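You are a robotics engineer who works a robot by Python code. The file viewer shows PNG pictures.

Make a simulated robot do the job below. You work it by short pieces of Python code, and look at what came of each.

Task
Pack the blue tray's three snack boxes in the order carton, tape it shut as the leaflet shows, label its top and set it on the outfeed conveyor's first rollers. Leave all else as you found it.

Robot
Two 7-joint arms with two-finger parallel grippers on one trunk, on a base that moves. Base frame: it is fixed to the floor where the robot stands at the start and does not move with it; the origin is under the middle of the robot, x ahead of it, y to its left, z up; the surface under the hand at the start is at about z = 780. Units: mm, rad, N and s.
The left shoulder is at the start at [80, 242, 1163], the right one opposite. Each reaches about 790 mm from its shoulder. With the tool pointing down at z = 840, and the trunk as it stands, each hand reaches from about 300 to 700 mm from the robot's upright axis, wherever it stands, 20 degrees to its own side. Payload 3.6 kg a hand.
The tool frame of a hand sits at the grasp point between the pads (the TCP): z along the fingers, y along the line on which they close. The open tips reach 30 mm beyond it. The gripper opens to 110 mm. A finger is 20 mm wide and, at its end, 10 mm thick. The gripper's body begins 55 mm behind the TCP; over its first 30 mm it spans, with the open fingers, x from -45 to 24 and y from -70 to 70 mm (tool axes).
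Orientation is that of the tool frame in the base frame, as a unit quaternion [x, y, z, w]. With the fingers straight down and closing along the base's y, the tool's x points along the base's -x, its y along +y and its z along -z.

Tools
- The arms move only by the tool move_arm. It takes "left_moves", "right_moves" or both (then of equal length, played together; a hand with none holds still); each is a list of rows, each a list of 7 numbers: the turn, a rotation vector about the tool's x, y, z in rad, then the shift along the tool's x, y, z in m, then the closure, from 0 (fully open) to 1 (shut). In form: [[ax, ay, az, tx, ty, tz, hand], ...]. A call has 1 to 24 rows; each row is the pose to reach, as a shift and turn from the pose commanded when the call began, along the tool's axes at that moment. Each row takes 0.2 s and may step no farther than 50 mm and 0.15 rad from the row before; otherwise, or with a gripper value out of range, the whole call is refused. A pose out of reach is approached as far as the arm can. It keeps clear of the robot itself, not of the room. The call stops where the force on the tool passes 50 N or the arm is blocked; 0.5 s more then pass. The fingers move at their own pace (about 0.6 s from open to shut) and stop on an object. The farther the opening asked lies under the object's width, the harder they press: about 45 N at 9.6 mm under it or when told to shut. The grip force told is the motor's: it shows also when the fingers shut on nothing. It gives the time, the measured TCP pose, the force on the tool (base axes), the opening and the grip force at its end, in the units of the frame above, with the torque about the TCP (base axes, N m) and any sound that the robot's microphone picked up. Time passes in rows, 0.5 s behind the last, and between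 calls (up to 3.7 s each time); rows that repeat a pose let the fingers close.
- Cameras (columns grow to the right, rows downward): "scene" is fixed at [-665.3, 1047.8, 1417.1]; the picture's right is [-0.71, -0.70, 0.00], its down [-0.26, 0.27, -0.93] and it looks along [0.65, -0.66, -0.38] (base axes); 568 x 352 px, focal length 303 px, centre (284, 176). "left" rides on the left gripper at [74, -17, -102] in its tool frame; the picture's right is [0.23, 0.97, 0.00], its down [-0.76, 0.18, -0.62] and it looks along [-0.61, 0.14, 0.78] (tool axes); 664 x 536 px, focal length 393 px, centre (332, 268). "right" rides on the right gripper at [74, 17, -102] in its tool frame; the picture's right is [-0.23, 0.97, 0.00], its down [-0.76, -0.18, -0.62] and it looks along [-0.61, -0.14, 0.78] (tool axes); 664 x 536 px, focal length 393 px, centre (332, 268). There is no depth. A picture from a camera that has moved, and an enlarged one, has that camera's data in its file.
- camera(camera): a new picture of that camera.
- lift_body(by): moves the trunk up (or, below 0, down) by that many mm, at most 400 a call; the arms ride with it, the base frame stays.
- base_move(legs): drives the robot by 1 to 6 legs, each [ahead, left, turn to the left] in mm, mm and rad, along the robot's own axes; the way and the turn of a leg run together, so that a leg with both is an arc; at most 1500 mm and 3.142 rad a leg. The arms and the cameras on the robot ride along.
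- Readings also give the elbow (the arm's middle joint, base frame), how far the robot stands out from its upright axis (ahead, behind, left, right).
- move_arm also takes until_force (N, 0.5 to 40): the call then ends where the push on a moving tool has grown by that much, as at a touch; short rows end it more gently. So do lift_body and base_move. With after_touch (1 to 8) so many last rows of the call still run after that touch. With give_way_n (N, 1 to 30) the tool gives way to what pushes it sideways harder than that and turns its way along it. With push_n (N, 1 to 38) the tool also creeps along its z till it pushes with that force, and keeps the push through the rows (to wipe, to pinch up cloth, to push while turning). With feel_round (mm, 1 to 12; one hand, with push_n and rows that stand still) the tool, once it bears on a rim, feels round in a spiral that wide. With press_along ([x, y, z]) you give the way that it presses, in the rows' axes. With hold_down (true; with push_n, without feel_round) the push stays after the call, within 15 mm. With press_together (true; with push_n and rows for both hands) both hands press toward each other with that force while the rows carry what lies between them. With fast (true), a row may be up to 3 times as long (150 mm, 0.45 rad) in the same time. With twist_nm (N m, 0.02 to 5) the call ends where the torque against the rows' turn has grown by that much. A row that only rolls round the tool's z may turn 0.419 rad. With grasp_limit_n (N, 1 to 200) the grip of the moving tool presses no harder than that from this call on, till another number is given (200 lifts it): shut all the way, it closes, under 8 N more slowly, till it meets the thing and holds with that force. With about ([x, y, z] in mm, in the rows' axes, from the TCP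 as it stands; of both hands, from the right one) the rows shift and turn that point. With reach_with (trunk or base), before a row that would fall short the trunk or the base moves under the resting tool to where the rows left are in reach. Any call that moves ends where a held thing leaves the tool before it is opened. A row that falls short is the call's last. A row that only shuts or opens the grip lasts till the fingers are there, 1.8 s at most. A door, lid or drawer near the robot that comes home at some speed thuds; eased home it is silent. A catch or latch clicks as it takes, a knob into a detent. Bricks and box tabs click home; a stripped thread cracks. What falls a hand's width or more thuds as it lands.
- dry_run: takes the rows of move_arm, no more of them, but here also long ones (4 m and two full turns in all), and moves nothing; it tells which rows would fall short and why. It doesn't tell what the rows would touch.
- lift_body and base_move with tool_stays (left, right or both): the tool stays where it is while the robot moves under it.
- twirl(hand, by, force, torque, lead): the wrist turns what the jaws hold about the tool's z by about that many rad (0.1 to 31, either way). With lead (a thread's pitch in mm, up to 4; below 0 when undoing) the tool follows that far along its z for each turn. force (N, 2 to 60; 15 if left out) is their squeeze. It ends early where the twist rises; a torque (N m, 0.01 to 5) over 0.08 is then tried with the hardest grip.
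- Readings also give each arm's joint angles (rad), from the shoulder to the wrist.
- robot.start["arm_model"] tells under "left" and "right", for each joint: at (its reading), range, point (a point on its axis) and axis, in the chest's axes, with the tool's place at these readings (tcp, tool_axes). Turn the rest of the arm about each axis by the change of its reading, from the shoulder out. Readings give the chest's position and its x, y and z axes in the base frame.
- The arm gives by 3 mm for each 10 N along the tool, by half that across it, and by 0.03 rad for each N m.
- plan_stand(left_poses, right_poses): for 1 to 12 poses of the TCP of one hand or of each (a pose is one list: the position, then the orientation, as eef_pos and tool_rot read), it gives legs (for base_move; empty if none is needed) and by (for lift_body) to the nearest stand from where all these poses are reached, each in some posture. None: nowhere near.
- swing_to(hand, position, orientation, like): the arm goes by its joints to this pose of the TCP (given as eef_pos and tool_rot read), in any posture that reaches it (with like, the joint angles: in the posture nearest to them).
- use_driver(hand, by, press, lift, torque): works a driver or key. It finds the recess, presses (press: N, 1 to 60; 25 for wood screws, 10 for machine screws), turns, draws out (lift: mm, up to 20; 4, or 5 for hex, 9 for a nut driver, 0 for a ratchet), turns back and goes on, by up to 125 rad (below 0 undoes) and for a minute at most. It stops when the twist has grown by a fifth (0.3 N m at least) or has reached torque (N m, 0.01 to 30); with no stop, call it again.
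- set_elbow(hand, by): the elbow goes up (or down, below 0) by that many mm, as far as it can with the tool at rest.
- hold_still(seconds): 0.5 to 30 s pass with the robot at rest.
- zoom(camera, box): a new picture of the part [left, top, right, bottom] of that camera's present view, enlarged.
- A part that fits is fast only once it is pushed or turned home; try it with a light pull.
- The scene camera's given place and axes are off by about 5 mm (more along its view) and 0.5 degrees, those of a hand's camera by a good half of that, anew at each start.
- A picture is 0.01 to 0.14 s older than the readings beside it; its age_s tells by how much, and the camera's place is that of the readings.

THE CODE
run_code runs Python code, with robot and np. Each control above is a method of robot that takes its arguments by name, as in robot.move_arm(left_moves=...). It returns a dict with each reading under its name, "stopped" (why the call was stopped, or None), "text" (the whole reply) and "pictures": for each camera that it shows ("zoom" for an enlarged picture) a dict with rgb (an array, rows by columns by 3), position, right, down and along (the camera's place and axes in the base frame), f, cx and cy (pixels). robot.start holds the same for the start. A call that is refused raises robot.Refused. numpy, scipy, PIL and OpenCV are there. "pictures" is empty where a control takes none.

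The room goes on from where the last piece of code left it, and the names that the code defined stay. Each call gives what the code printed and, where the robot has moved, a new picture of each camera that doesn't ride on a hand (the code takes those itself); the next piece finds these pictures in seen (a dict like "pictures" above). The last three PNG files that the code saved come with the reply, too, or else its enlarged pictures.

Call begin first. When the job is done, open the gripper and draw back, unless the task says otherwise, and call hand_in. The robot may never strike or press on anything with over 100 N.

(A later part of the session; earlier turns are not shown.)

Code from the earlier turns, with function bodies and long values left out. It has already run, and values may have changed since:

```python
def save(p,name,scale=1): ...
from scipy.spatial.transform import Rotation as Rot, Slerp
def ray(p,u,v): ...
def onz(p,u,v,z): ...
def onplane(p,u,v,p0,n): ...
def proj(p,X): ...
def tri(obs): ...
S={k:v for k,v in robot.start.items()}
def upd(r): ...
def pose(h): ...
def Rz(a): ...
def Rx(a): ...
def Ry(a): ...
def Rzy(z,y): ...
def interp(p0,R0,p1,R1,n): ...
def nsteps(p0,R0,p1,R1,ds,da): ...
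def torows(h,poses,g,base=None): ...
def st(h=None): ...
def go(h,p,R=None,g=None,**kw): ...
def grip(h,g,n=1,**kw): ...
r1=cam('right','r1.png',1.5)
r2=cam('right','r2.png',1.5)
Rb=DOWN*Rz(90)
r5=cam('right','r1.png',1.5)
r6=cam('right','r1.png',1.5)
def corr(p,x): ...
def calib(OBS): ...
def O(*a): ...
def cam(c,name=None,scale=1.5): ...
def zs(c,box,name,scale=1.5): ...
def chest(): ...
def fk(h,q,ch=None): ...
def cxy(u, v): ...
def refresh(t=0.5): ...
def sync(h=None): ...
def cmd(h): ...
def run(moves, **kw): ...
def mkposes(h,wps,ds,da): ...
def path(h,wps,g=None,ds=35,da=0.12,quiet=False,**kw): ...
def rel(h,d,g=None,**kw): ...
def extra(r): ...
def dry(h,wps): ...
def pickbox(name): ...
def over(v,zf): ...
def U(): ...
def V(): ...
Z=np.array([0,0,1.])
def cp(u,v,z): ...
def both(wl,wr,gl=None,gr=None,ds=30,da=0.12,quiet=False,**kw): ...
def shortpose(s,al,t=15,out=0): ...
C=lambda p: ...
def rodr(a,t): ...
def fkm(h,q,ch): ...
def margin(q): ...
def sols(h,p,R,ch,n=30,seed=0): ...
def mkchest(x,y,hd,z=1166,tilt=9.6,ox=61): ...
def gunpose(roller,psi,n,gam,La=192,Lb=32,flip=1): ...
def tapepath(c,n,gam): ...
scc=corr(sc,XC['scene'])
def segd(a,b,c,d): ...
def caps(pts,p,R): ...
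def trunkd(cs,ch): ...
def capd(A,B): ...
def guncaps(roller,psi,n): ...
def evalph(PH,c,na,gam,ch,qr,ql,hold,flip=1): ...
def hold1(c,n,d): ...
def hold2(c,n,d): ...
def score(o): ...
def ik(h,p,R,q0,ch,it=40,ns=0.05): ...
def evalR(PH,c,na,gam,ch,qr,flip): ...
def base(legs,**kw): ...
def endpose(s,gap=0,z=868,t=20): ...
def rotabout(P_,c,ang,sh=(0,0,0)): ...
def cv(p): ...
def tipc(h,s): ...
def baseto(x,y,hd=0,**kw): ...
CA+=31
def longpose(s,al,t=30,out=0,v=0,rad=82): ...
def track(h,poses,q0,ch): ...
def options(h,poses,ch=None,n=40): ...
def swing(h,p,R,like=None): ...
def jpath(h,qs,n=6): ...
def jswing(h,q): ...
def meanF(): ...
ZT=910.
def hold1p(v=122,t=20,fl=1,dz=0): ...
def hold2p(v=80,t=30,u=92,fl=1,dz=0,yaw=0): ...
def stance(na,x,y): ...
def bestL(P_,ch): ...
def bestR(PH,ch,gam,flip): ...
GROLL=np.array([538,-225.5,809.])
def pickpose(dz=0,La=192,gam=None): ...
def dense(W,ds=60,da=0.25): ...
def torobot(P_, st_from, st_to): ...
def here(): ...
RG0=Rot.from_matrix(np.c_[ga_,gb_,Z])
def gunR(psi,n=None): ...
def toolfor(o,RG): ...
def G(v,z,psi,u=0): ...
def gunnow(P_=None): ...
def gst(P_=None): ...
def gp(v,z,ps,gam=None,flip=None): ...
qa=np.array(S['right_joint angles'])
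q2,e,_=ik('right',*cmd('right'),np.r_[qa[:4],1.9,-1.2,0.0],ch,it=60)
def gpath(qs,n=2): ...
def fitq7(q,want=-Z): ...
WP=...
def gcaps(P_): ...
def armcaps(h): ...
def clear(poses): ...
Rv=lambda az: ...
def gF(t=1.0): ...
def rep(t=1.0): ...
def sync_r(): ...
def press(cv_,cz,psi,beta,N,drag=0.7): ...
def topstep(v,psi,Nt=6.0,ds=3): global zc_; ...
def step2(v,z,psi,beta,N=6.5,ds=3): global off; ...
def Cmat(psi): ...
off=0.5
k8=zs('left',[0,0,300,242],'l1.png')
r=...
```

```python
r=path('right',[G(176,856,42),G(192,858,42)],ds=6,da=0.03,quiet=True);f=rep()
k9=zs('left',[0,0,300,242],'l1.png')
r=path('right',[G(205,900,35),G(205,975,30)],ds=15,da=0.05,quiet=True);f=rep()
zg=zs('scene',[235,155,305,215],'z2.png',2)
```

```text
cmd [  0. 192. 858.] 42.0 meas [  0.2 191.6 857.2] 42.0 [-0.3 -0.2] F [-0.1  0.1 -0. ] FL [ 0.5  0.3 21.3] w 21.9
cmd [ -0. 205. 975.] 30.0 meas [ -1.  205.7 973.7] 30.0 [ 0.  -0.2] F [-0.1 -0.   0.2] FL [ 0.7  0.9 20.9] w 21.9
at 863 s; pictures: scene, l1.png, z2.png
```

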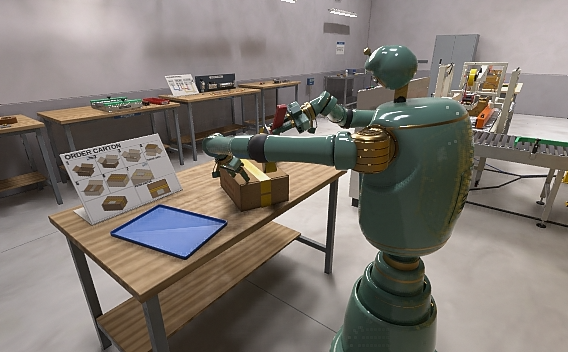

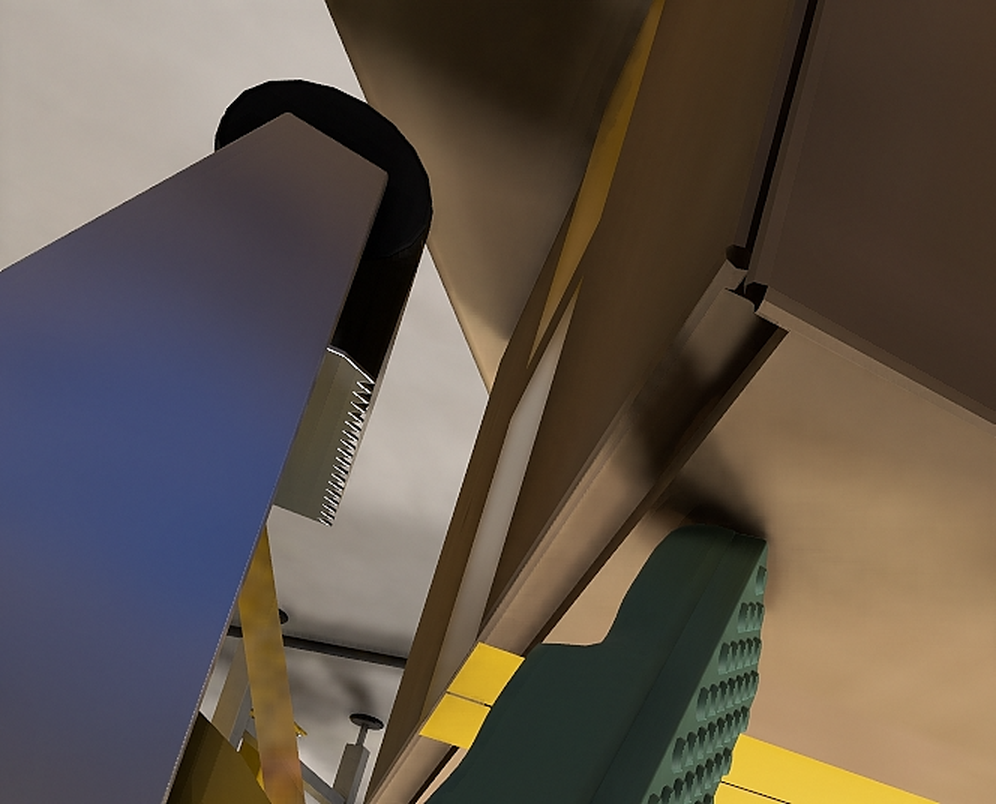

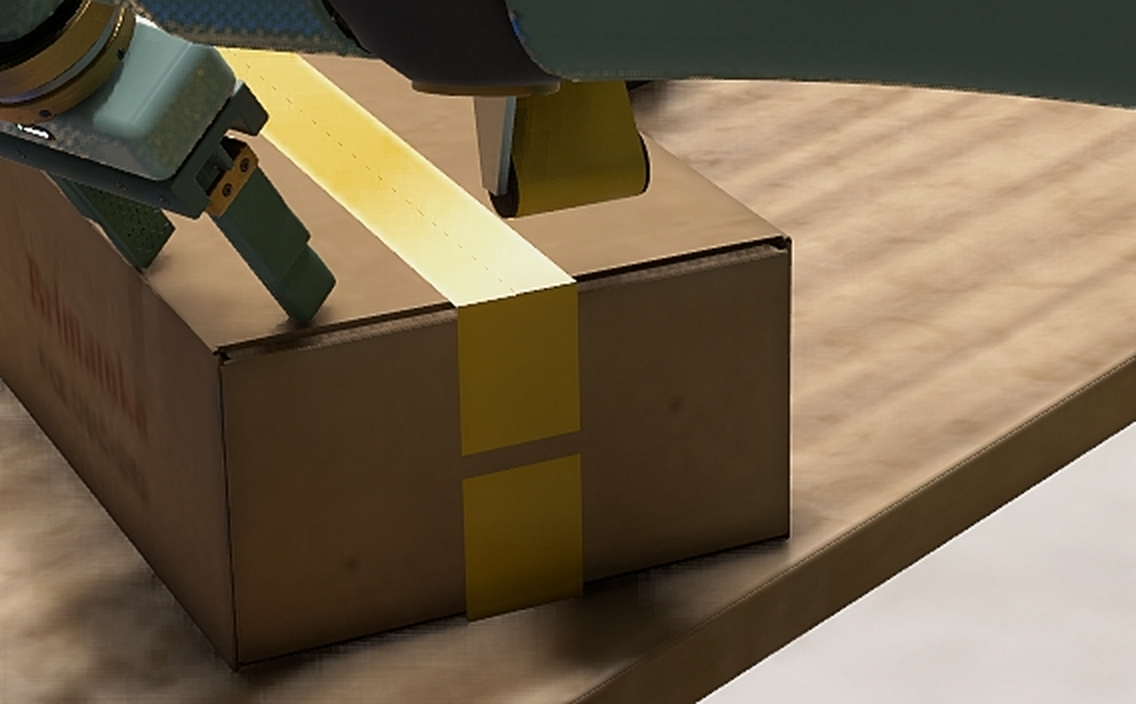

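```python
r=rel('left',[0,0,14],ds=4,quiet=True)
r=go('left',cmd('left')[0]+[-50,90,90],None,ds=25)
STP=(-101.9,213.8,0.46)
upP=toolfor([500,-40,1020],gunR(0,Rz(50).apply([1,0,0])))
tgt=torobot(upP,STP,here());print(tgt[0])
r=path('right',[G(170,1020,15,u=-60),tgt],ds=25,da=0.08)
print(S['right_joint angles'],S['right_elbow'])
zg=zs('scene',[205,135,305,215],'z2.png',2)
```

```text
left [ 253.9  435.8 1032. ] z [0.07, -0.57, -0.82] y [0.99, 0.12, 0.0] F [0.2, 0.7, 0.3] T [0.01, 0.01, 0.02] w 71.8 gf 0.1
[ 324.7  -98.  1220. ]
right [ 323.7  -98.7 1218.9] z [0.48, 0.74, -0.46] y [-0.84, 0.54, 0.0] F [0.7, 0.6, -4.4] T [-0.01, 0.06, 0.01] w 21.9 gf 45.5
[1.51, 0.937, -0.754, 1.473, 2.173, -1.395, -0.005] [10.2, -341.0, 1150.7]
at 873 s; pictures: scene, z2.png
```

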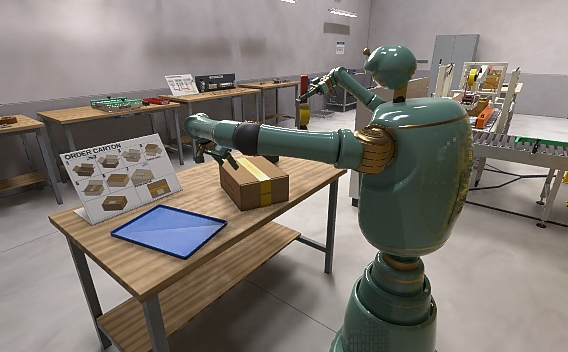

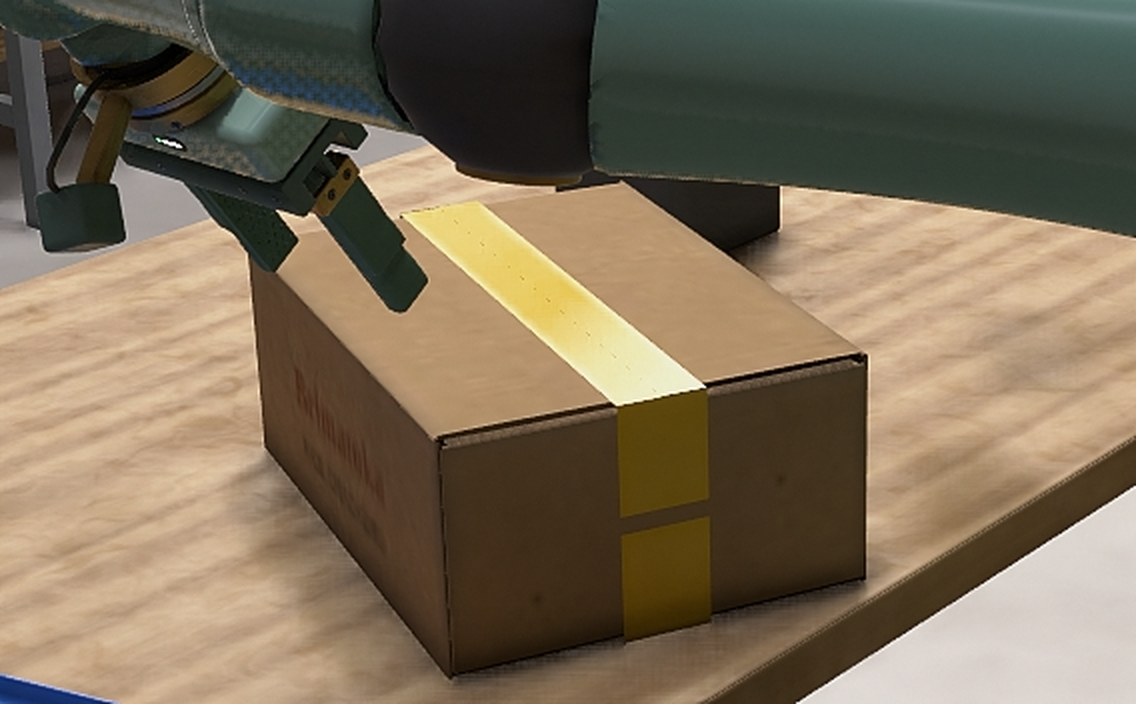

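```python
r=go('left',[90,500,1090],None)
for w in [q2]+WP[-2::-1]+[qa]:
    if not jswing('right',w): break
else:
    baseto(*STP)
    st()
    def laid(dz): return toolfor(GROLL+[0,0,dz],RG0)
    dry('right',[laid(160),laid(0)])
```

```text
left [  89.1  498.9 1089.3] z [0.08, -0.57, -0.82] y [0.99, 0.12, 0.01] F [0.2, 0.5, 0.3] T [0.02, -0.03, -0.02] w 71.8 gf 0.1
right [ 322.4  -98.5 1229.2] z [0.48, 0.75, -0.47] y [-0.84, 0.54, -0.0] F [0.1, 0.2, -3.8] T [0.01, 0.08, -0.01] w 21.9 gf 45.0
[1.635, 0.981, -0.935, 1.461, 2.243, -1.312, -0.049] [4.9, -347.3, 1175.2]
joint err 0.07 pos err 1
right [ 409.1 -177.8 1274.7] z [0.92, 0.33, -0.22] y [-0.34, 0.94, -0.01] F [0.5, 0.2, -4.5] T [0.05, 0.13, -0.01] w 21.9 gf 45.2
[1.716, 1.016, -1.084, 1.457, 1.408, -0.84, 0.497] [-1.1, -354.2, 1185.5]
joint err 0.02 pos err 1
right [ 416.8 -194.  1340.2] z [0.96, 0.24, 0.11] y [-0.25, 0.97, 0.01] F [0.9, -0.1, -3.7] T [-0.01, 0.2, -0.02] w 21.9 gf 45.1
[1.761, 1.025, -1.138, 1.461, 0.885, -0.534, 0.845] [-3.5, -356.3, 1195.6]
joint err 0.07 pos err 1
right [ 404.8 -205.  1386.2] z [0.92, 0.19, 0.36] y [-0.2, 0.98, -0.0] F [0.9, -0.3, -3.1] T [0.02, 0.29, 0.03] w 21.9 gf 44.6
[1.785, 1.031, -1.166, 1.464, 0.264, -0.403, 1.339] [-3.3, -355.3, 1194.2]
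joint err 0.1 pos err 1
right [ 387.5 -206.5 1418.8] z [0.81, 0.19, 0.55] y [-0.22, 0.97, -0.0] F [0.4, -0.1, -5.1] T [0.01, 0.37, 0.02] w 21.9 gf 45.1
[1.669, 1.002, -1.0, 1.461, -0.346, -0.337, 1.808] [2.4, -351.7, 1177.0]
joint err 0.09 pos err 1
right [ 354.7 -107.1 1371.9] z [0.64, 0.7, 0.3] y [-0.74, 0.67, 0.02] F [0.0, 0.1, -4.7] T [-0.19, 0.23, -0.02] w 21.9 gf 44.9
[1.74, 1.025, -1.117, 1.463, -0.632, 0.337, 2.105] [-0.5, -354.9, 1188.9]
joint err 0.07 pos err 1
right [ 347.   -88.5 1304.6] z [0.6, 0.8, -0.05] y [-0.8, 0.6, 0.01] F [-1.0, -0.2, -3.6] T [-0.09, 0.17, 0.0] w 21.9 gf 45.2
[1.737, 1.019, -1.091, 1.463, -1.182, 0.742, 2.402] [1.0, -356.2, 1184.9]
joint err 0.03 pos err 1
right [ 323.8  -98.8 1221.7] z [0.48, 0.74, -0.46] y [-0.84, 0.54, 0.0] F [-0.6, 0.1, -3.8] T [-0.01, 0.09, -0.02] w 21.9 gf 44.5
[1.676, 1.014, -1.044, 1.466, -1.548, 1.229, 2.356] [2.8, -350.4, 1179.6]
joint err 0.03 pos err 2
base [-103.5, 213.5, 0.01]
left [ 359.2  558.2 1088.6] z [0.0, -0.57, -0.82] y [1.0, -0.0, 0.0] F [0.4, 0.4, -0.2] T [0.01, 0.03, 0.01] w 71.8 gf 0.1
right [ 517.9  -64.8 1220.4] z [0.57, 0.68, -0.46] y [-0.76, 0.64, 0.0] F [-0.3, 0.6, -4.3] T [0.03, 0.06, 0.02] w 21.9 gf 44.9
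every row is in reach
at 896 s; pictures: scene
```

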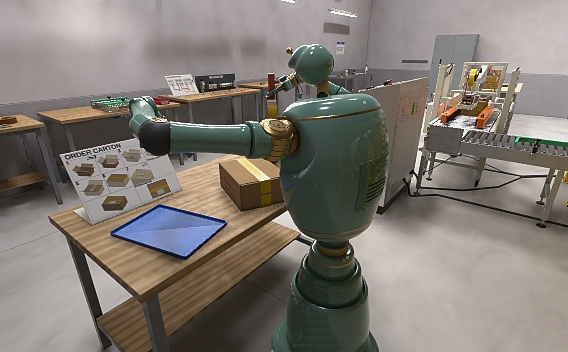

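```python
r=go('right',*laid(160),ds=25,da=0.08)
sync_r()
r=go('right',*laid(14),ds=15)
sync_r()
cam('right','r1.png')
r=go('right',*laid(4),ds=2,until_force=3,quiet=True)
dz=4
for i in range(10):
    r_=refresh(0.8);F=np.array(r_['right_mean force']);print(gunnow()[0],F,S['right_ft_torque'])
    if F[2]>-1.0: break
    r=rel('right',[0,0,-1.2],quiet=True)
cam('right','r2.png');
```

```text
right [ 339.2 -253.4  976.2] z [0.44, 0.14, -0.88] y [0.29, -0.96, -0.0] F [0.1, 0.0, -4.9] T [-0.18, 0.29, -0.03] w 21.9 gf 44.9
right [ 336.6 -254.5  829.9] z [0.44, 0.14, -0.89] y [0.29, -0.96, -0.0] F [0.0, 0.6, -4.3] T [-0.16, 0.33, -0.01] w 21.9 gf 45.4
[ 537.5 -225.5  812. ] [-0.2  0.  -4.1] [-0.17, 0.27, -0.01]
[ 537.3 -228.8  811.6] [-0.   0.2 -3.8] [-0.17, 0.28, 0.01]
[ 538.3 -225.6  810.3] [ 0.1  0.1 -4.1] [-0.18, 0.33, 0.0]
[ 538.  -225.2  810.6] [-0.7  0.5 -1.1] [-0.2, 0.27, 0.02]
[ 538.2 -225.5  811. ] [-0.1  0.8  1.1] [-0.2, 0.15, 0.05]
at 920 s; pictures: scene, r1.png, r2.png
```

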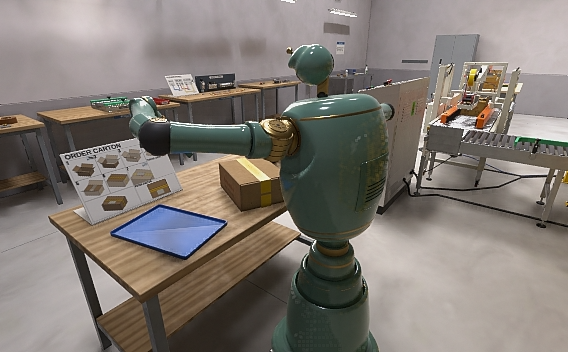

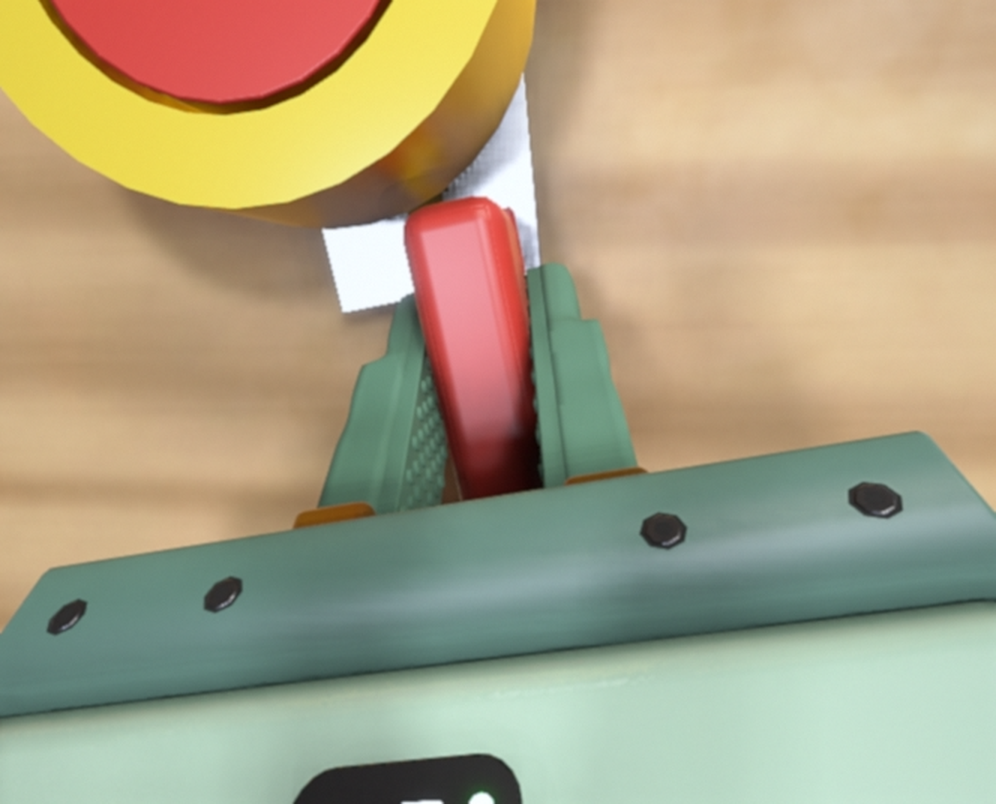

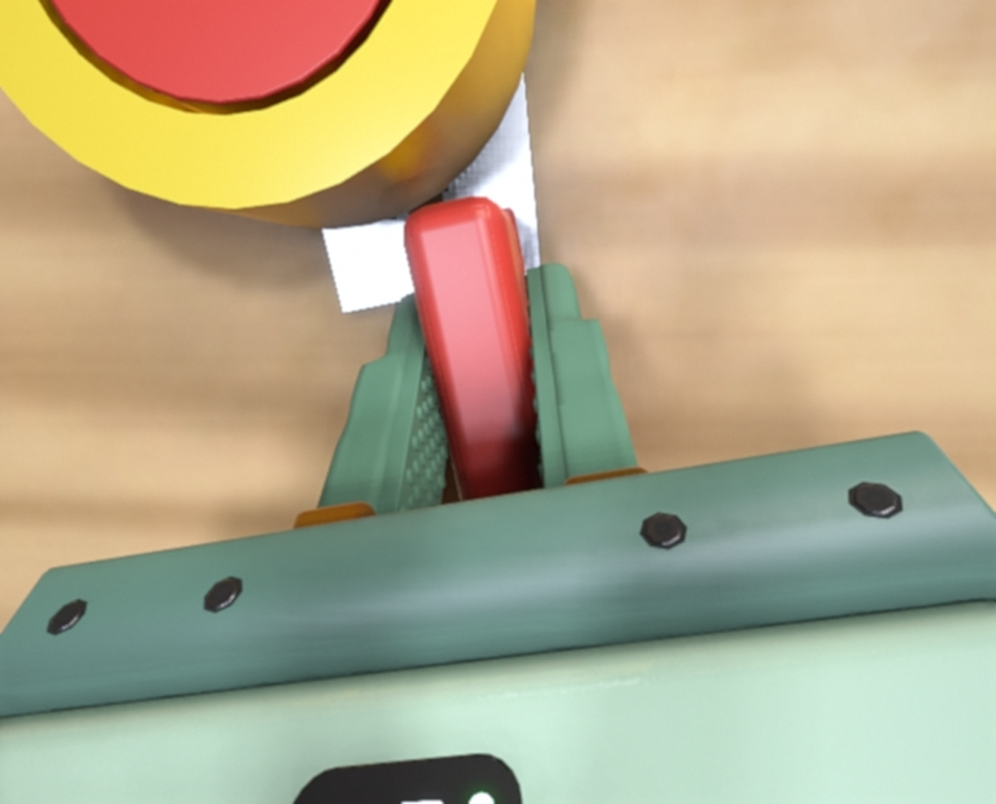

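```python
grip('right',0.45,n=2)
sync_r()
r=rel('right',[0,0,75],ds=15)
h4=cam('right','r1.png')
r=rel('right',[0,0,80])
baseto(-70,40,0)
Rl_=Rv(97)
r=path('right',[([560,-130,1020],Rz(7)*Rb)],g=0.0)
sync()
lb1=cam('right','r2.png')
print(S['right_joint angles'])
```

```text
right [ 336.2 -253.4  816.7] z [0.44, 0.14, -0.89] y [0.29, -0.96, -0.0] F [0.2, 0.3, 0.2] T [-0.01, -0.01, 0.0] w 61.1 gf 0.0
right [ 336.4 -252.7  890.9] z [0.44, 0.14, -0.89] y [0.29, -0.96, -0.0] F [0.2, -0.8, -0.2] T [-0.01, -0.01, 0.01] w 61.1 gf 0.1
right [ 334.4 -252.4  969.7] z [0.44, 0.14, -0.89] y [0.29, -0.96, -0.0] F [0.3, -0.7, 0.4] T [0.0, -0.02, 0.0] w 61.1 gf 0.0
base [-71.1, 44.9, -0.003]
right [ 562.6 -128.5 1018.7] z [-0.0, 0.0, -1.0] y [0.99, 0.12, -0.0] F [0.1, -0.4, -1.1] T [-0.02, 0.0, 0.0] w 109.8 gf 0.1
[1.796, 0.314, -1.588, 0.925, -2.166, 1.97, -1.73]
at 933 s; pictures: scene, r1.png, r2.png
```

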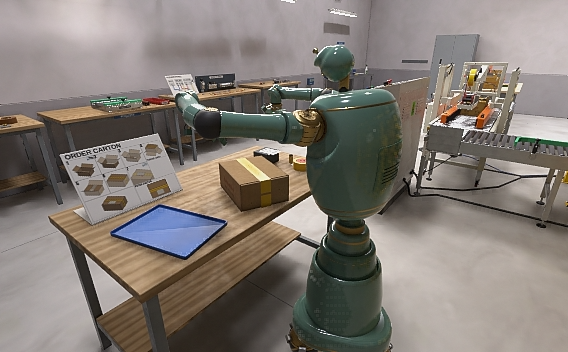

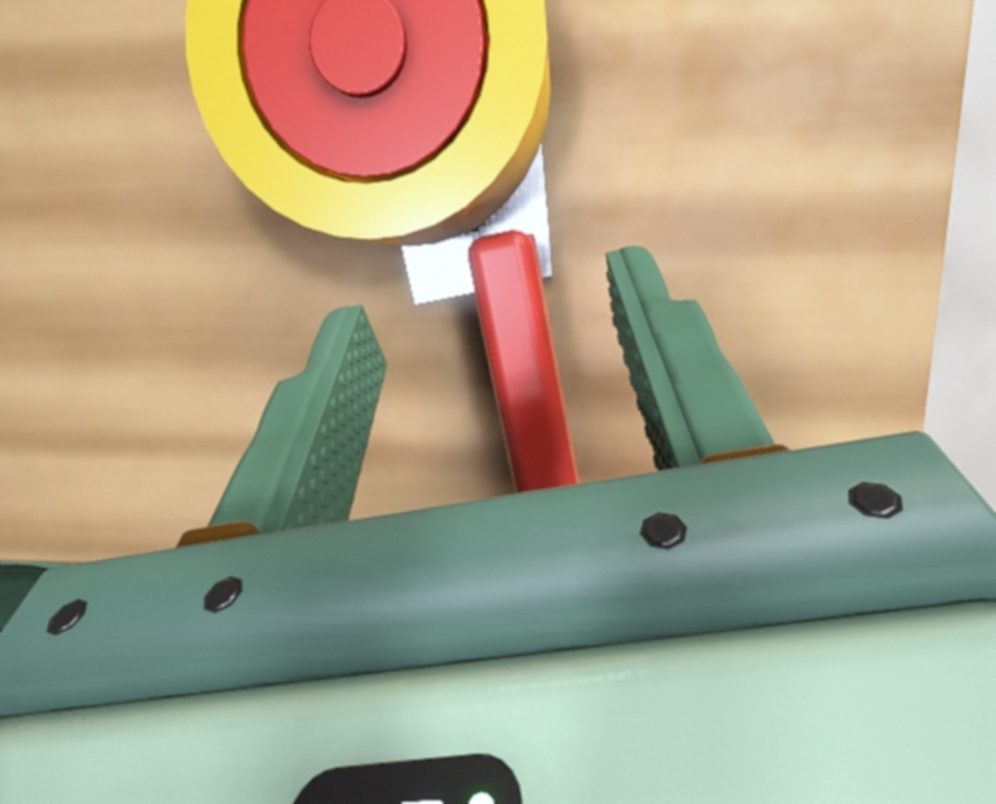

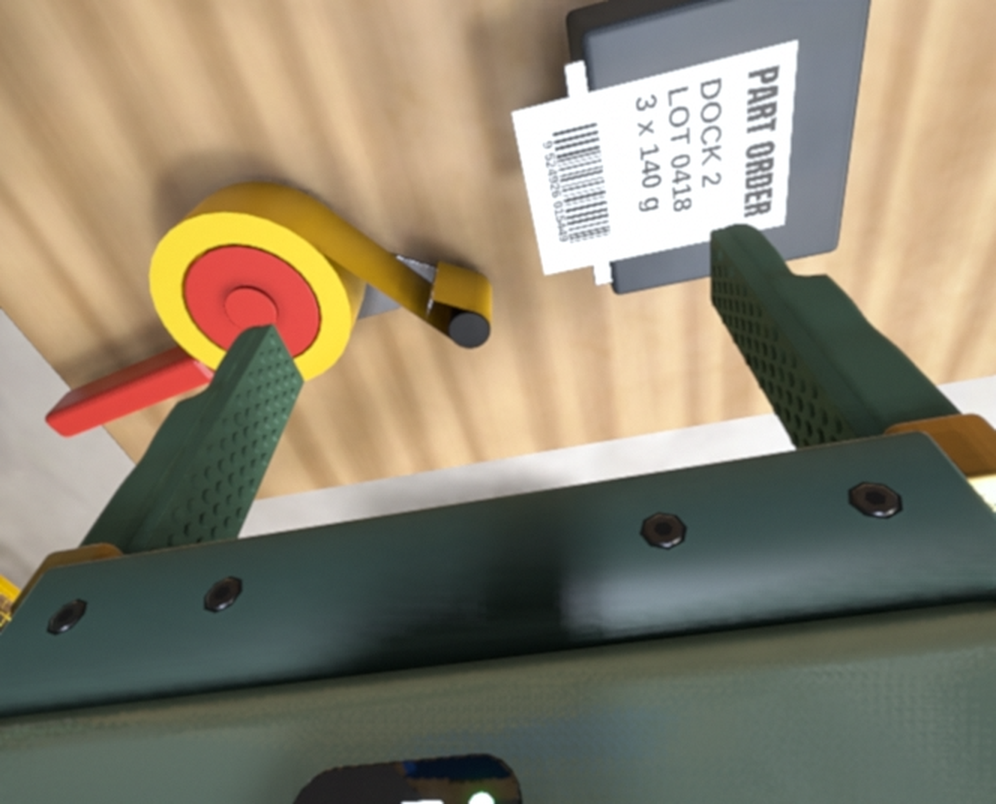

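```python
r=path('right',[([590,-130,1000],Rv(0))])
sync()
lb2=cam('right','r2.png')
r=path('right',[([590,40,1020],Rv(-55))])
sync()
fw=cam('right','r1.png')
```

```text
right [ 588.5 -133.9 1000.7] z [0.0, 0.0, -1.0] y [0.0, -1.0, 0.0] F [0.6, -0.5, -0.2] T [-0.01, 0.0, 0.01] w 109.8 gf 0.0
  > right hand out of reach, approached as far as the arm can: row 5 (row 5: the arm is stretched; short by 11.0 mm and 0.052 rad)
right [ 586.5  -48.2 1011. ] z [-0.0, -0.0, -1.0] y [-0.47, -0.88, 0.0] F [0.2, -0.3, -0.6] T [-0.01, -0.01, -0.01] w 109.8 gf 0.1
at 942 s; pictures: scene, r2.png, r1.png
```

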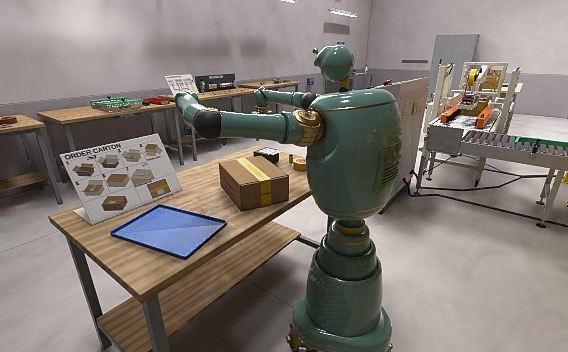

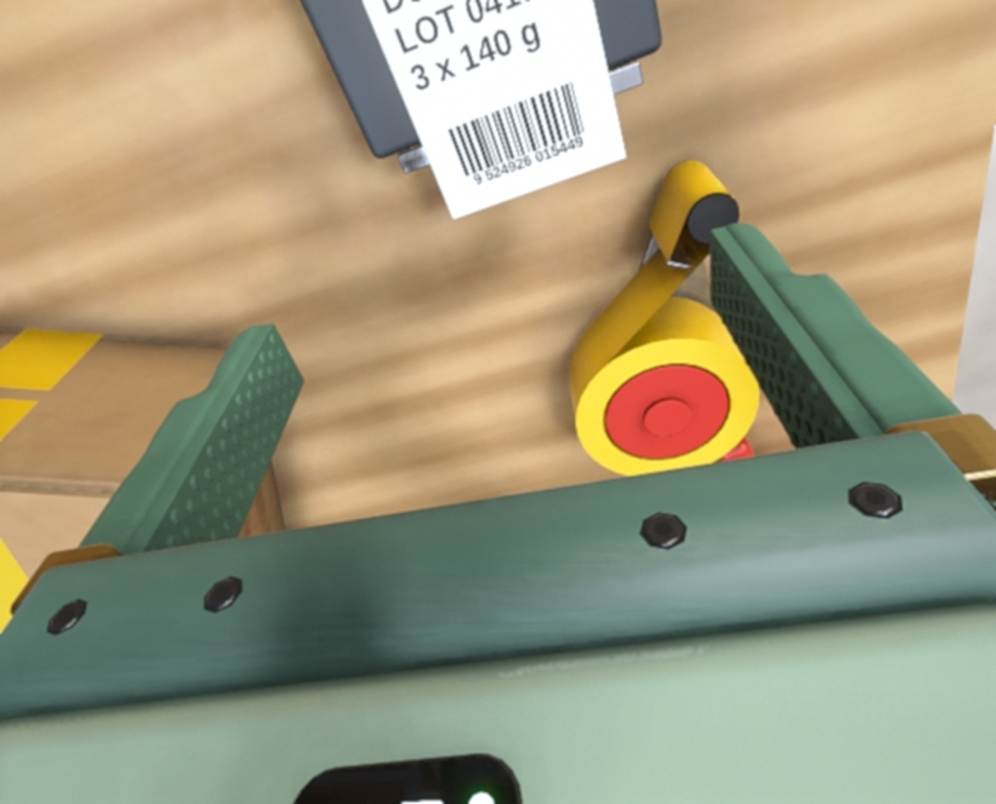

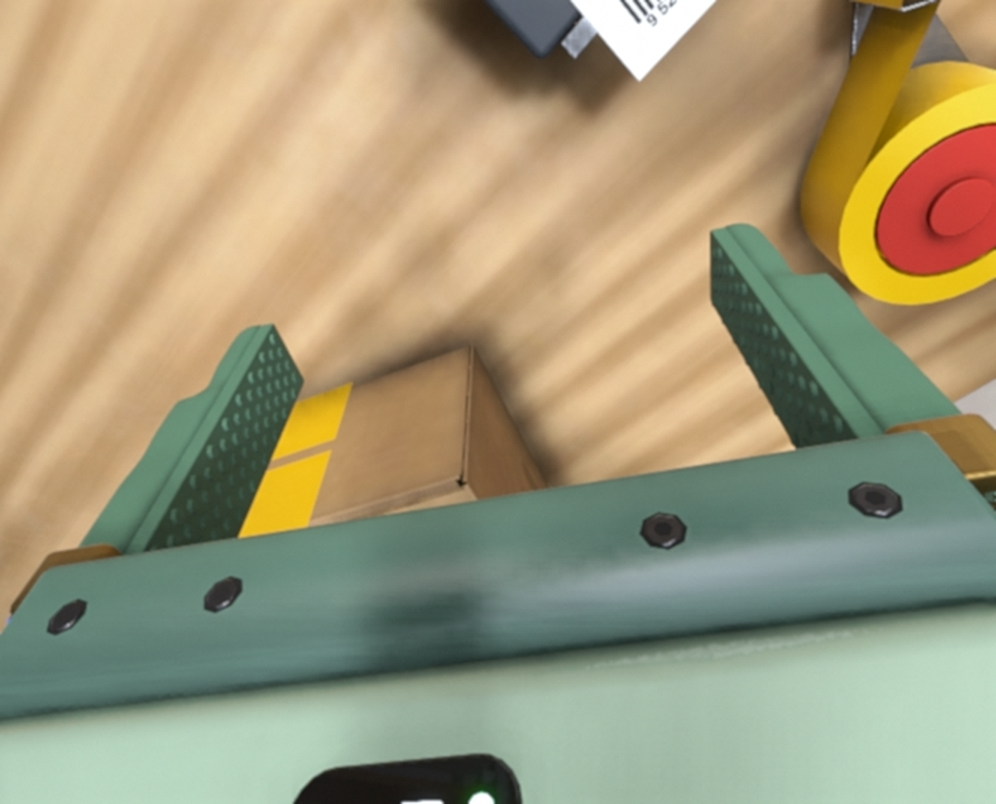

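```python
LLn,e=tri(O((lb1,512,112),(lb2,453,219),(fw,639,80),(C(r1),706,347),(C(r2),721,446)));print('left front',LLn,e)
LRn,e=tri(O((lb1,544,275),(lb2,626,157),(C(r1),597,377),(C(r5),677,105),(C(r6),646,154)));print('right front',LRn,e)
zl=(LLn[2]+LRn[2])/2
LLf=onz(lb1,798/1.5,41/1.5,zl);LRf=onz(lb1,785/1.5,225/1.5,zl);print(LLf,LRf,np.linalg.norm(LLf-LLn),np.linalg.norm(LRf-LRn),np.linalg.norm(LLn-LRn))
b1,e=tri(O((lb1,565,66),(lb2,404,171),(fw,574,57)));print('bar left',b1,e)
b2,e=tri(O((lb1,596,283),(lb2,642,84)));print('bar right',b2,e)
print('body corner',*tri(O((lb1,583,35),(lb2,380,155),(fw,543,55))))
ld=(LLf+LRf-LLn-LRn);ld/=np.linalg.norm(ld);print(np.degrees(np.arctan2(ld[1],ld[0])),(b1-LLn)@ld,(b2-LRn)@ld)
print('gun',tri(O((lb1,469,328),(lb2,712,217))),tri(O((lb1,250,307),(lb2,668,417))))
print('carton corner',cv(onz(fw,461/1.5,483/1.5,906)),cv(onz(fw,472/1.5,347/1.5,782)))
```

```text
left front [ 571.5 -111.5  857.8] [1.7 0.3 1.  0.7 1.4]
right front [ 580.1 -186.5  858.3] [1.4 1.3 0.5 0.8 1. ]
[683.3 -99.7 858. ] [ 693.  -174.6  858. ] 112.42157622114199 113.47416537897692 75.56234296302799
bar left [594.6 -97.3 858.2] [1.6 0.7 1.2]
bar right [ 606.  -193.9  859.6] [0.6 0.6]
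body corner [601.9 -88.6 853.7] [1.1 0.3 1.1]
6.033527491793829 24.406142888655666 24.93484809544335
gun (array([ 537.8, -225.9,  837.8]), array([1.1, 1.1])) (array([ 419.7, -200.4,  838.1]), array([0.3, 0.3]))
carton corner [-113.1 -151.   906. ] [-114.7 -150.4  782. ]
at 942 s; pictures: none, as the robot has not moved
```

```python
scn=cam('scene')
for nm,(u,v) in dict(cab_near=(382,213),cab_left=(364,208),cab_far=(409,184),leg1=(419,195),leg2=(541,226),leg3=(541,204)).items(): print(nm,onz(scc,u,v,0))
LD=Rz(6.3).apply([1,0,0]);LN=np.cross(Z,LD);LF=(LLn+LRn)/2
def pinchpose(back=0,yaw=-26,th=4,lat=8,ov=16,dz=0):
    d=Rz(yaw).apply(LD);f=np.cos(np.radians(th))*d-np.sin(np.radians(th))*Z
    tip=LF+ov*LD+lat*LN+dz*Z-back*d
    return tip-30*f,Rzy(f,Z)
def cartond(cs):
    m=1e9
    for a,b,r_ in cs:
        for X in a+(b-a)*np.linspace(0,1,10)[:,None]:
            c=cv(X);d=np.maximum(np.abs(c-[0,0,845])-[115,160,65],0);m=min(m,np.linalg.norm(d)-r_)
    return m
for stn in [(-40,-150,0),(-40,-250,0),(-60,-330,10),(-40,-250,15),(-40,-150,-15)]:
    ch=mkchest(*stn);print(stn)
    for q,pts in sols('left',*pinchpose(),ch,n=24):
        if q[1]<1.5 and margin(q)>0.1:
            cs=caps(pts,*pinchpose());print('  ',np.round(q,2).tolist(),round(margin(q),2),pts[3],'carton',round(cartond(cs)))
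print(S['left_joint angles'])
```

```text
cab_near [  455.8 -1396.7     0. ]
cab_left [  629.8 -1363.9     0. ]
cab_far [  569.7 -2245.3     0. ]
leg1 [  367.6 -2035.5     0. ]
leg2 [ -649.3 -2168.8     0. ]
leg3 [ -588.2 -2694.5     0. ]
(-40, -150, 0)
   [0.34, -0.1, -0.4, 1.52, -0.26, -0.25, -1.2] 0.31 [119.   50.4 862.5] carton 51
   [0.55, 0.21, -0.85, 1.52, -0.74, -0.55, -0.12] 0.61 [175.1 134.7 883.5] carton -36
   [0.43, 0.07, -0.62, 1.52, 2.28, 0.39, 2.45] 0.48 [145.1  97.9 867.8] carton 12
   [0.4, 0.02, -0.55, 1.52, -0.59, -0.34, -0.67] 0.43 [136.2  84.  864.8] carton 28
   [1.33, 0.33, -1.99, 1.52, -0.29, -1.28, 0.93] 0.58 [ 314.1  167.3 1030.9] carton 13
(-40, -250, 0)
   [0.26, -0.07, -0.1, 1.64, -2.48, 0.39, 0.66] 0.33 [ 96.8 -34.4 855.9] carton 51
   [0.29, 0.11, -0.29, 1.64, 0.4, -0.26, -1.7] 0.51 [106.8  16.1 857.8] carton 51
   [0.76, 0.61, -1.17, 1.64, -0.74, -0.69, 0.39] 0.88 [201.2 147.6 944.1] carton -26
   [0.41, 0.35, -0.6, 1.64, 2.45, 0.32, 2.53] 0.42 [136.2  84.  879.4] carton 28
   [1.27, 0.62, -1.91, 1.64, -0.52, -1.11, 0.93] 0.66 [ 277.   150.8 1033.4] carton 24
(-60, -330, 10)
   [0.51, 0.15, -0.4, 1.38, 1.17, -0.25, -2.35] 0.55 [ 98.2 -20.8 879.7] carton 51
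   [0.51, 0.15, -0.4, 1.38, -2.1, 0.25, 0.67] 0.56 [ 98.3 -19.6 880. ] carton 51
   [0.73, 0.43, -0.92, 1.38, -1.0, -0.2, 0.24] 0.83 [127.8  59.  925. ] carton 51
   [1.05, 0.54, -1.46, 1.38, -0.99, -0.54, 0.8] 0.94 [169.9  93.8 985.7] carton 38
   [0.65, 0.36, -0.75, 1.38, 2.57, 0.1, 2.67] 0.3 [115.8  37.9 907.1] carton 51
(-40, -250, 15)
   [0.47, -0.12, -0.43, 1.34, -2.4, 0.26, 0.72] 0.28 [ 99.5 -12.9 875.9] carton 51
   [0.52, -0.01, -0.59, 1.34, 0.42, -0.17, -1.72] 0.39 [107.4  19.4 879.4] carton 51
   [0.64, 0.12, -0.84, 1.34, 2.47, 0.21, 2.57] 0.39 [125.1  62.3 894.1] carton 51
   [1.17, 0.29, -1.7, 1.34, -0.72, -0.75, 0.75] 0.69 [207.  129.5 993.7] carton 23
(-40, -150, -15)
   [0.15, 0.0, -0.16, 1.77, -0.23, -0.3, -1.19] 0.4 [121.   53.1 850.5] carton 51
   [0.8, 0.71, -1.33, 1.77, -0.52, -1.16, 0.56] 0.74 [298.9 196.9 961.6] carton -28
   [0.2, 0.21, -0.36, 1.77, 2.29, 0.44, 2.4] 0.57 [151.  105.6 856.8] carton 2
   [1.29, 0.67, -1.99, 1.77, -0.23, -1.51, 1.0] 0.58 [ 366.8  171.1 1039.6] carton 11
[2.171, 1.258, -1.908, 1.662, -1.382, 1.705, 1.401]
at 944 s; pictures: none, as the robot has not moved
```

```python
RLab0=Rot.from_matrix(np.c_[LD,LN,Z])
def placepose(slope,uc=-60,dz=0,dv=0,P0=None):
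    p,R=P0 or pinchpose();s=np.radians(slope)
    l=-V()*np.cos(s)-Z*np.sin(s);n=U();RL_=Rot.from_matrix(np.c_[l,n,np.cross(l,n)])
    F=cp(uc,-56.5+dv,ZT+dz)-113*l;D=RL_*RLab0.inv()
    return F+D.apply(p-LF),D*R
def presspose(u,v,dz=0,t=15,az=60):
    t=np.radians(t);o=Rz(CA+az-72).apply([1,0,0]);f=-np.cos(t)*Z-np.sin(t)*o
    return cp(u,v,ZT+dz)-30*f,Rzy(f,-np.cross(Z,o))
print(placepose(30)[0],placepose(30)[1].as_matrix().round(2).tolist())
for stn in [(-70,50,0),(-70,150,0),(-70,150,-15),(-70,250,-15)]:
    ch=mkchest(*stn);print('pick',stn)
    for q,pts in sols('right',*pinchpose(),ch,n=24):
        if q[1]<1.6 and margin(q)>0.15 and pts[3][2]>930:
            cs=caps(pts,*pinchpose());print('  ',np.round(q,2).tolist(),round(margin(q),2),pts[3],'carton',round(cartond(cs)))
for stn in [(-150,250,-15),(-150,350,-20),(-130,420,-30),(-200,300,-10)]:
    ch=mkchest(*stn);print('place',stn)
    Lb=bestL(presspose(-60,-40,t=20,az=100),ch)
    for q,pts in sols('right',*placepose(30),ch,n=24):
        if q[1]<1.6 and margin(q)>0.15:
            cs=caps(pts,*placepose(30));print('  ',np.round(q,2).tolist(),round(margin(q),2),pts[3],'trunk',round(trunkd(cs,ch)),'left',[(round(l[0],2),round(capd(l[2],cs))) for l in Lb[:1]])
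print(S['right_joint angles'])
```

```text
[319.8 190.8 973.8] [[0.64, 0.52, 0.57], [0.74, -0.2, -0.64], [-0.22, 0.83, -0.51]]
pick (-70, 50, 0)
   [1.19, 0.42, -1.75, 1.44, 0.13, -1.81, -2.15] 0.82 [ 261.7 -292.1 1005.1] carton 51
   [1.15, 0.42, -1.68, 1.44, 2.11, 1.78, -0.17] 0.76 [ 255.2 -293.6  996.1] carton 51
pick (-70, 150, 0)
   [1.31, 0.64, -1.92, 1.53, 0.1, -1.68, -2.04] 0.64 [ 248.7 -256.4 1043.5] carton 51
   [0.97, 0.67, -1.41, 1.53, -0.2, -1.49, -2.38] 0.62 [ 202.9 -262.1  983.9] carton 51
   [1.15, 0.67, -1.67, 1.53, 2.14, 1.6, -0.01] 0.72 [ 226.5 -263.  1014.3] carton 51
pick (-70, 150, -15)
   [1.3, 0.26, -1.89, 1.21, -0.02, -1.41, -2.2] 0.66 [ 198.1 -227.1 1025.1] carton 51
   [1.28, 0.27, -1.83, 1.21, 2.29, 1.4, 0.11] 0.58 [ 194.1 -228.1 1018.9] carton 51
pick (-70, 250, -15)
   [1.38, 0.42, -1.98, 1.19, -0.13, -1.23, -2.1] 0.58 [ 180.5 -175.4 1047.2] carton 51
   [1.1, 0.46, -1.47, 1.19, -0.41, -1.05, -2.43] 0.57 [ 143.9 -175.3  991.6] carton 51
   [1.3, 0.45, -1.84, 1.19, 2.28, 1.19, 0.3] 0.58 [ 170.  -178.5 1031.9] carton 51
place (-150, 250, -15)
place (-150, 350, -20)
place (-130, 420, -30)
   [0.97, -0.1, -1.18, 1.76, 0.76, -2.68, -2.59] 0.18 [ 44.8 105.9 956.1] trunk 47 left [(np.float64(0.74), -9)]
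   [0.77, -0.2, -1.01, 1.76, 1.58, 2.42, -1.73] 0.2 [ 19.7 153.9 923.3] trunk 18 left [(np.float64(0.74), -9)]
place (-200, 300, -10)
   [0.84, -0.25, -0.91, 1.56, 0.41, -2.7, -2.66] 0.15 [ 49.6 110.7 941.6] trunk 20 left [(np.float64(0.46), -9)]
[1.759, -0.197, -1.375, 0.136, -2.417, 1.993, 0.152]
at 944 s; pictures: none, as the robot has not moved
```

```python
r=go('right',[330,-260,1080],Rv(60))
for stn in [(-100,100,0),(-150,150,0),(-120,50,10)]:
    ch=mkchest(*stn);print('place',stn)
    for q,pts in sols('left',*placepose(30),ch,n=24):
        if q[1]<1.6 and margin(q)>0.3:
            cs=caps(pts,*placepose(30));print('  ',np.round(q,2).tolist(),round(margin(q),2),pts[3],'trunk',round(trunkd(cs,ch)))
baseto(-90,-200,0);baseto(-50,-390,12)
st()
pre=pinchpose(back=50);prehi=(pre[0]+[0,0,130],pre[1])
dry('left',[prehi,pre,pinchpose()]);
```

```text
> right hand out of reach, approached as far as the arm can: row 1 (row 1: joint 4 at its end (1 is at the shoulder); short by 25.0 mm and 0.105 rad)
right [ 585.7  -47.5 1011.1] z [0.0, -0.0, -1.0] y [-0.45, -0.9, 0.0] F [-0.2, 0.3, 0.3] T [-0.02, 0.02, -0.01] w 109.8 gf 0.1
place (-100, 100, 0)
place (-150, 150, 0)
place (-120, 50, 10)
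base [-89.7, -207.8, 0.004]
base [-55.4, -389.4, 0.207]
left [ 336.    38.8 1088.3] z [0.11, -0.56, -0.82] y [0.98, 0.19, 0.0] F [-0.3, -0.6, 0.5] T [0.01, -0.01, 0.03] w 71.8 gf 0.1
right [ 610.  -341.1 1012. ] z [-0.0, -0.0, -1.0] y [-0.25, -0.97, 0.0] F [-0.1, 0.6, -0.9] T [-0.01, -0.02, 0.01] w 109.8 gf 0.0
every row is in reach
at 954 s; pictures: scene
```

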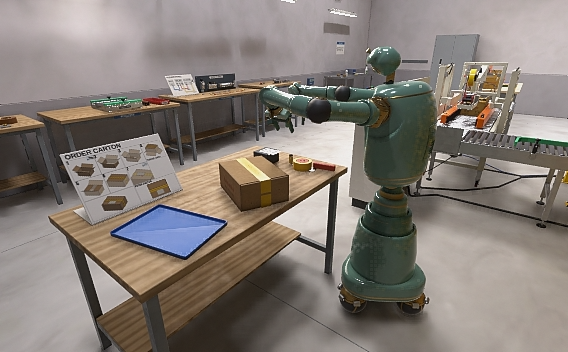

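```python
q=np.array(S['right_joint angles']);print(q.tolist())
qn=q.copy();qn[3]=1.0;qn[1]=0.35;qn[0]=1.85
p,T,pts,_=fkm('right',qn,chest());print(p,T[:,2],pts[3])
jswing('right',qn)
r=go('right',[380,-560,1080],Rv(72))
print(S['right_joint angles'])
for stn in [(-250,100,0),(-250,0,0),(-200,-50,10),(-300,50,10)]:
    ch=mkchest(*stn);print('place',stn)
    pr_=presspose(-60,-40,t=25,az=-110)
    Rb_=[(margin(q),q,caps(pts,*pr_)) for q,pts in sols('right',*pr_,ch,n=12) if q[1]<1.6];Rb_.sort(key=lambda a:-a[0])
    for q,pts in sols('left',*placepose(30),ch,n=24):
        if q[1]<1.6 and margin(q)>0.3:
            cs=caps(pts,*placepose(30));print('  ',np.round(q,2).tolist(),round(margin(q),2),pts[3],'trunk',round(trunkd(cs,ch)),[(round(l[0],2),round(capd(l[2],cs))) for l in Rb_[:1]])
```

```text
[1.772, -0.241, -1.374, 0.035, -2.412, 1.983, 0.086]
[ 635.  -422.7 1108.4] [ 0.3  0.1 -1. ] [ 384.1 -626.5 1217.9]
right [ 632.4 -422.2 1107.7] z [0.25, 0.06, -0.97] y [0.11, -0.99, -0.03] F [0.8, -0.1, 0.2] T [-0.01, -0.02, 0.05] w 109.8 gf 0.0
[1.878, 0.361, -1.415, 1.014, -2.361, 1.962, 0.106] [386.4, -628.0, 1224.7]
joint err 0.05 pos err 3
right [ 383.9 -561.2 1081.7] z [0.0, -0.01, -1.0] y [0.95, -0.31, 0.0] F [0.5, -1.3, -0.8] T [0.01, -0.02, -0.03] w 109.8 gf 0.0
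[1.99, 1.072, -1.511, 2.187, -2.053, 2.157, -0.66]
place (-250, 100, 0)
   [1.04, 0.73, -0.97, 1.92, -2.42, 0.91, 1.76] 0.44 [  30.2  532.5 1015.6] trunk 136 [(np.float64(0.43), 19)]
   [0.76, 0.5, -0.56, 1.92, 1.25, -1.24, -1.05] 0.6 [  8.9 477.3 944.3] trunk 108 [(np.float64(0.43), 19)]
   [1.51, 0.84, -1.58, 1.92, -2.4, 0.55, 2.25] 0.47 [  54.8  553.6 1110.5] trunk 148 [(np.float64(0.43), 19)]
   [1.84, 0.78, -2.0, 1.92, 0.68, -0.35, -0.18] 0.56 [  69.7  543.2 1174.9] trunk 145 [(np.float64(0.43), 19)]
place (-250, 0, 0)
   [0.65, 0.67, -0.34, 1.89, -2.31, 1.24, 1.16] 0.55 [-28.1 427.5 954.4] trunk 119 []
   [0.67, 0.71, -0.39, 1.89, 1.52, -1.2, -1.29] 0.62 [-27.7 435.5 962. ] trunk 123 []
   [0.59, 0.18, 0.09, 1.89, 1.48, -1.84, -1.33] 0.58 [-18.3 299.  894.8] trunk 66 []
place (-200, -50, 10)
   [0.68, 0.56, -0.35, 1.88, -2.3, 1.38, 0.98] 0.56 [-37.8 384.4 941.2] trunk 110 [(np.float64(0.4), 19)]
   [0.69, 0.6, -0.38, 1.88, 1.63, -1.33, -1.38] 0.63 [-38.6 392.7 947.9] trunk 114 [(np.float64(0.4), 19)]
   [1.84, 0.96, -2.01, 1.88, -1.21, 0.24, 1.26] 0.56 [  -7.5  473.7 1171.6] trunk 152 [(np.float64(0.4), 19)]
   [0.6, 0.18, 0.0, 1.88, 1.59, -1.87, -1.36] 0.58 [-18.5 283.3 897.1] trunk 66 [(np.float64(0.4), 19)]
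place (-300, 50, 10)
   [1.03, 0.34, -0.72, 1.48, -2.3, 1.13, 1.14] 0.56 [-39.5 429.2 984. ] trunk 107 [(np.float64(0.43), 19)]
   [0.96, 0.26, -0.58, 1.48, 1.41, -1.26, -1.41] 0.66 [-42.4 405.8 966.1] trunk 96 [(np.float64(0.43), 19)]
   [1.88, 0.48, -2.09, 1.48, -0.72, 0.15, 1.04] 0.47 [  -0.7  471.5 1188.1] trunk 126 [(np.float64(0.43), 19)]
at 961 s; pictures: scene
```

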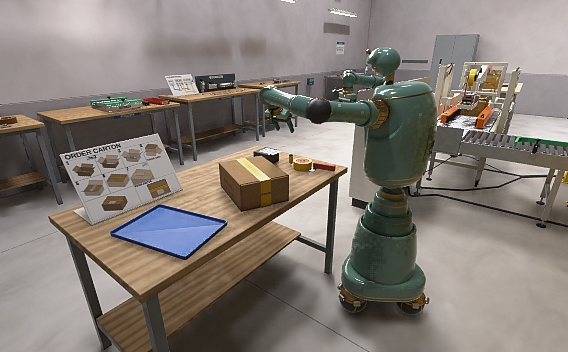

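```python
sync()
r=go('left',*prehi,g=0.76,ds=25,da=0.1)
def linfo():
    print(S['left_joint angles'],S['left_elbow'],'carton',round(cartond(armcaps('left'))))
linfo()
for dz in (85,45):
    if r['bad'] or cartond(armcaps('left'))<25: break
    r=go('left',pre[0]+[0,0,dz],pre[1],ds=15);linfo()
sync()
lp=cam('left','l1.png')
zg=zs('scene',[230,120,350,200],'z2.png',2)
```

```text
left [ 517.1 -111.6  989.6] z [0.94, -0.34, -0.07] y [0.07, -0.02, 1.0] F [-0.5, 0.6, -0.2] T [0.01, 0.02, -0.01] w 26.8 gf 0.0
[0.654, 0.67, -0.668, 1.831, -2.88, 0.37, 1.95] [74.8, 67.9, 962.8] carton 86
left [ 515.7 -112.2  945. ] z [0.94, -0.34, -0.07] y [0.07, -0.02, 1.0] F [0.2, -0.2, 0.3] T [-0.03, 0.01, -0.02] w 26.8 gf 0.1
[0.548, 0.586, -0.599, 1.738, -2.695, 0.267, 1.693] [64.4, 44.8, 936.4] carton 57
left [ 515.4 -112.1  904. ] z [0.94, -0.34, -0.07] y [0.07, -0.02, 1.0] F [1.0, 0.1, -1.7] T [0.01, -0.03, -0.02] w 26.8 gf 0.0
[0.504, 0.541, -0.6, 1.634, -2.457, 0.15, 1.45] [57.4, 29.3, 923.1] carton 46
at 971 s; pictures: scene, l1.png, z2.png
```

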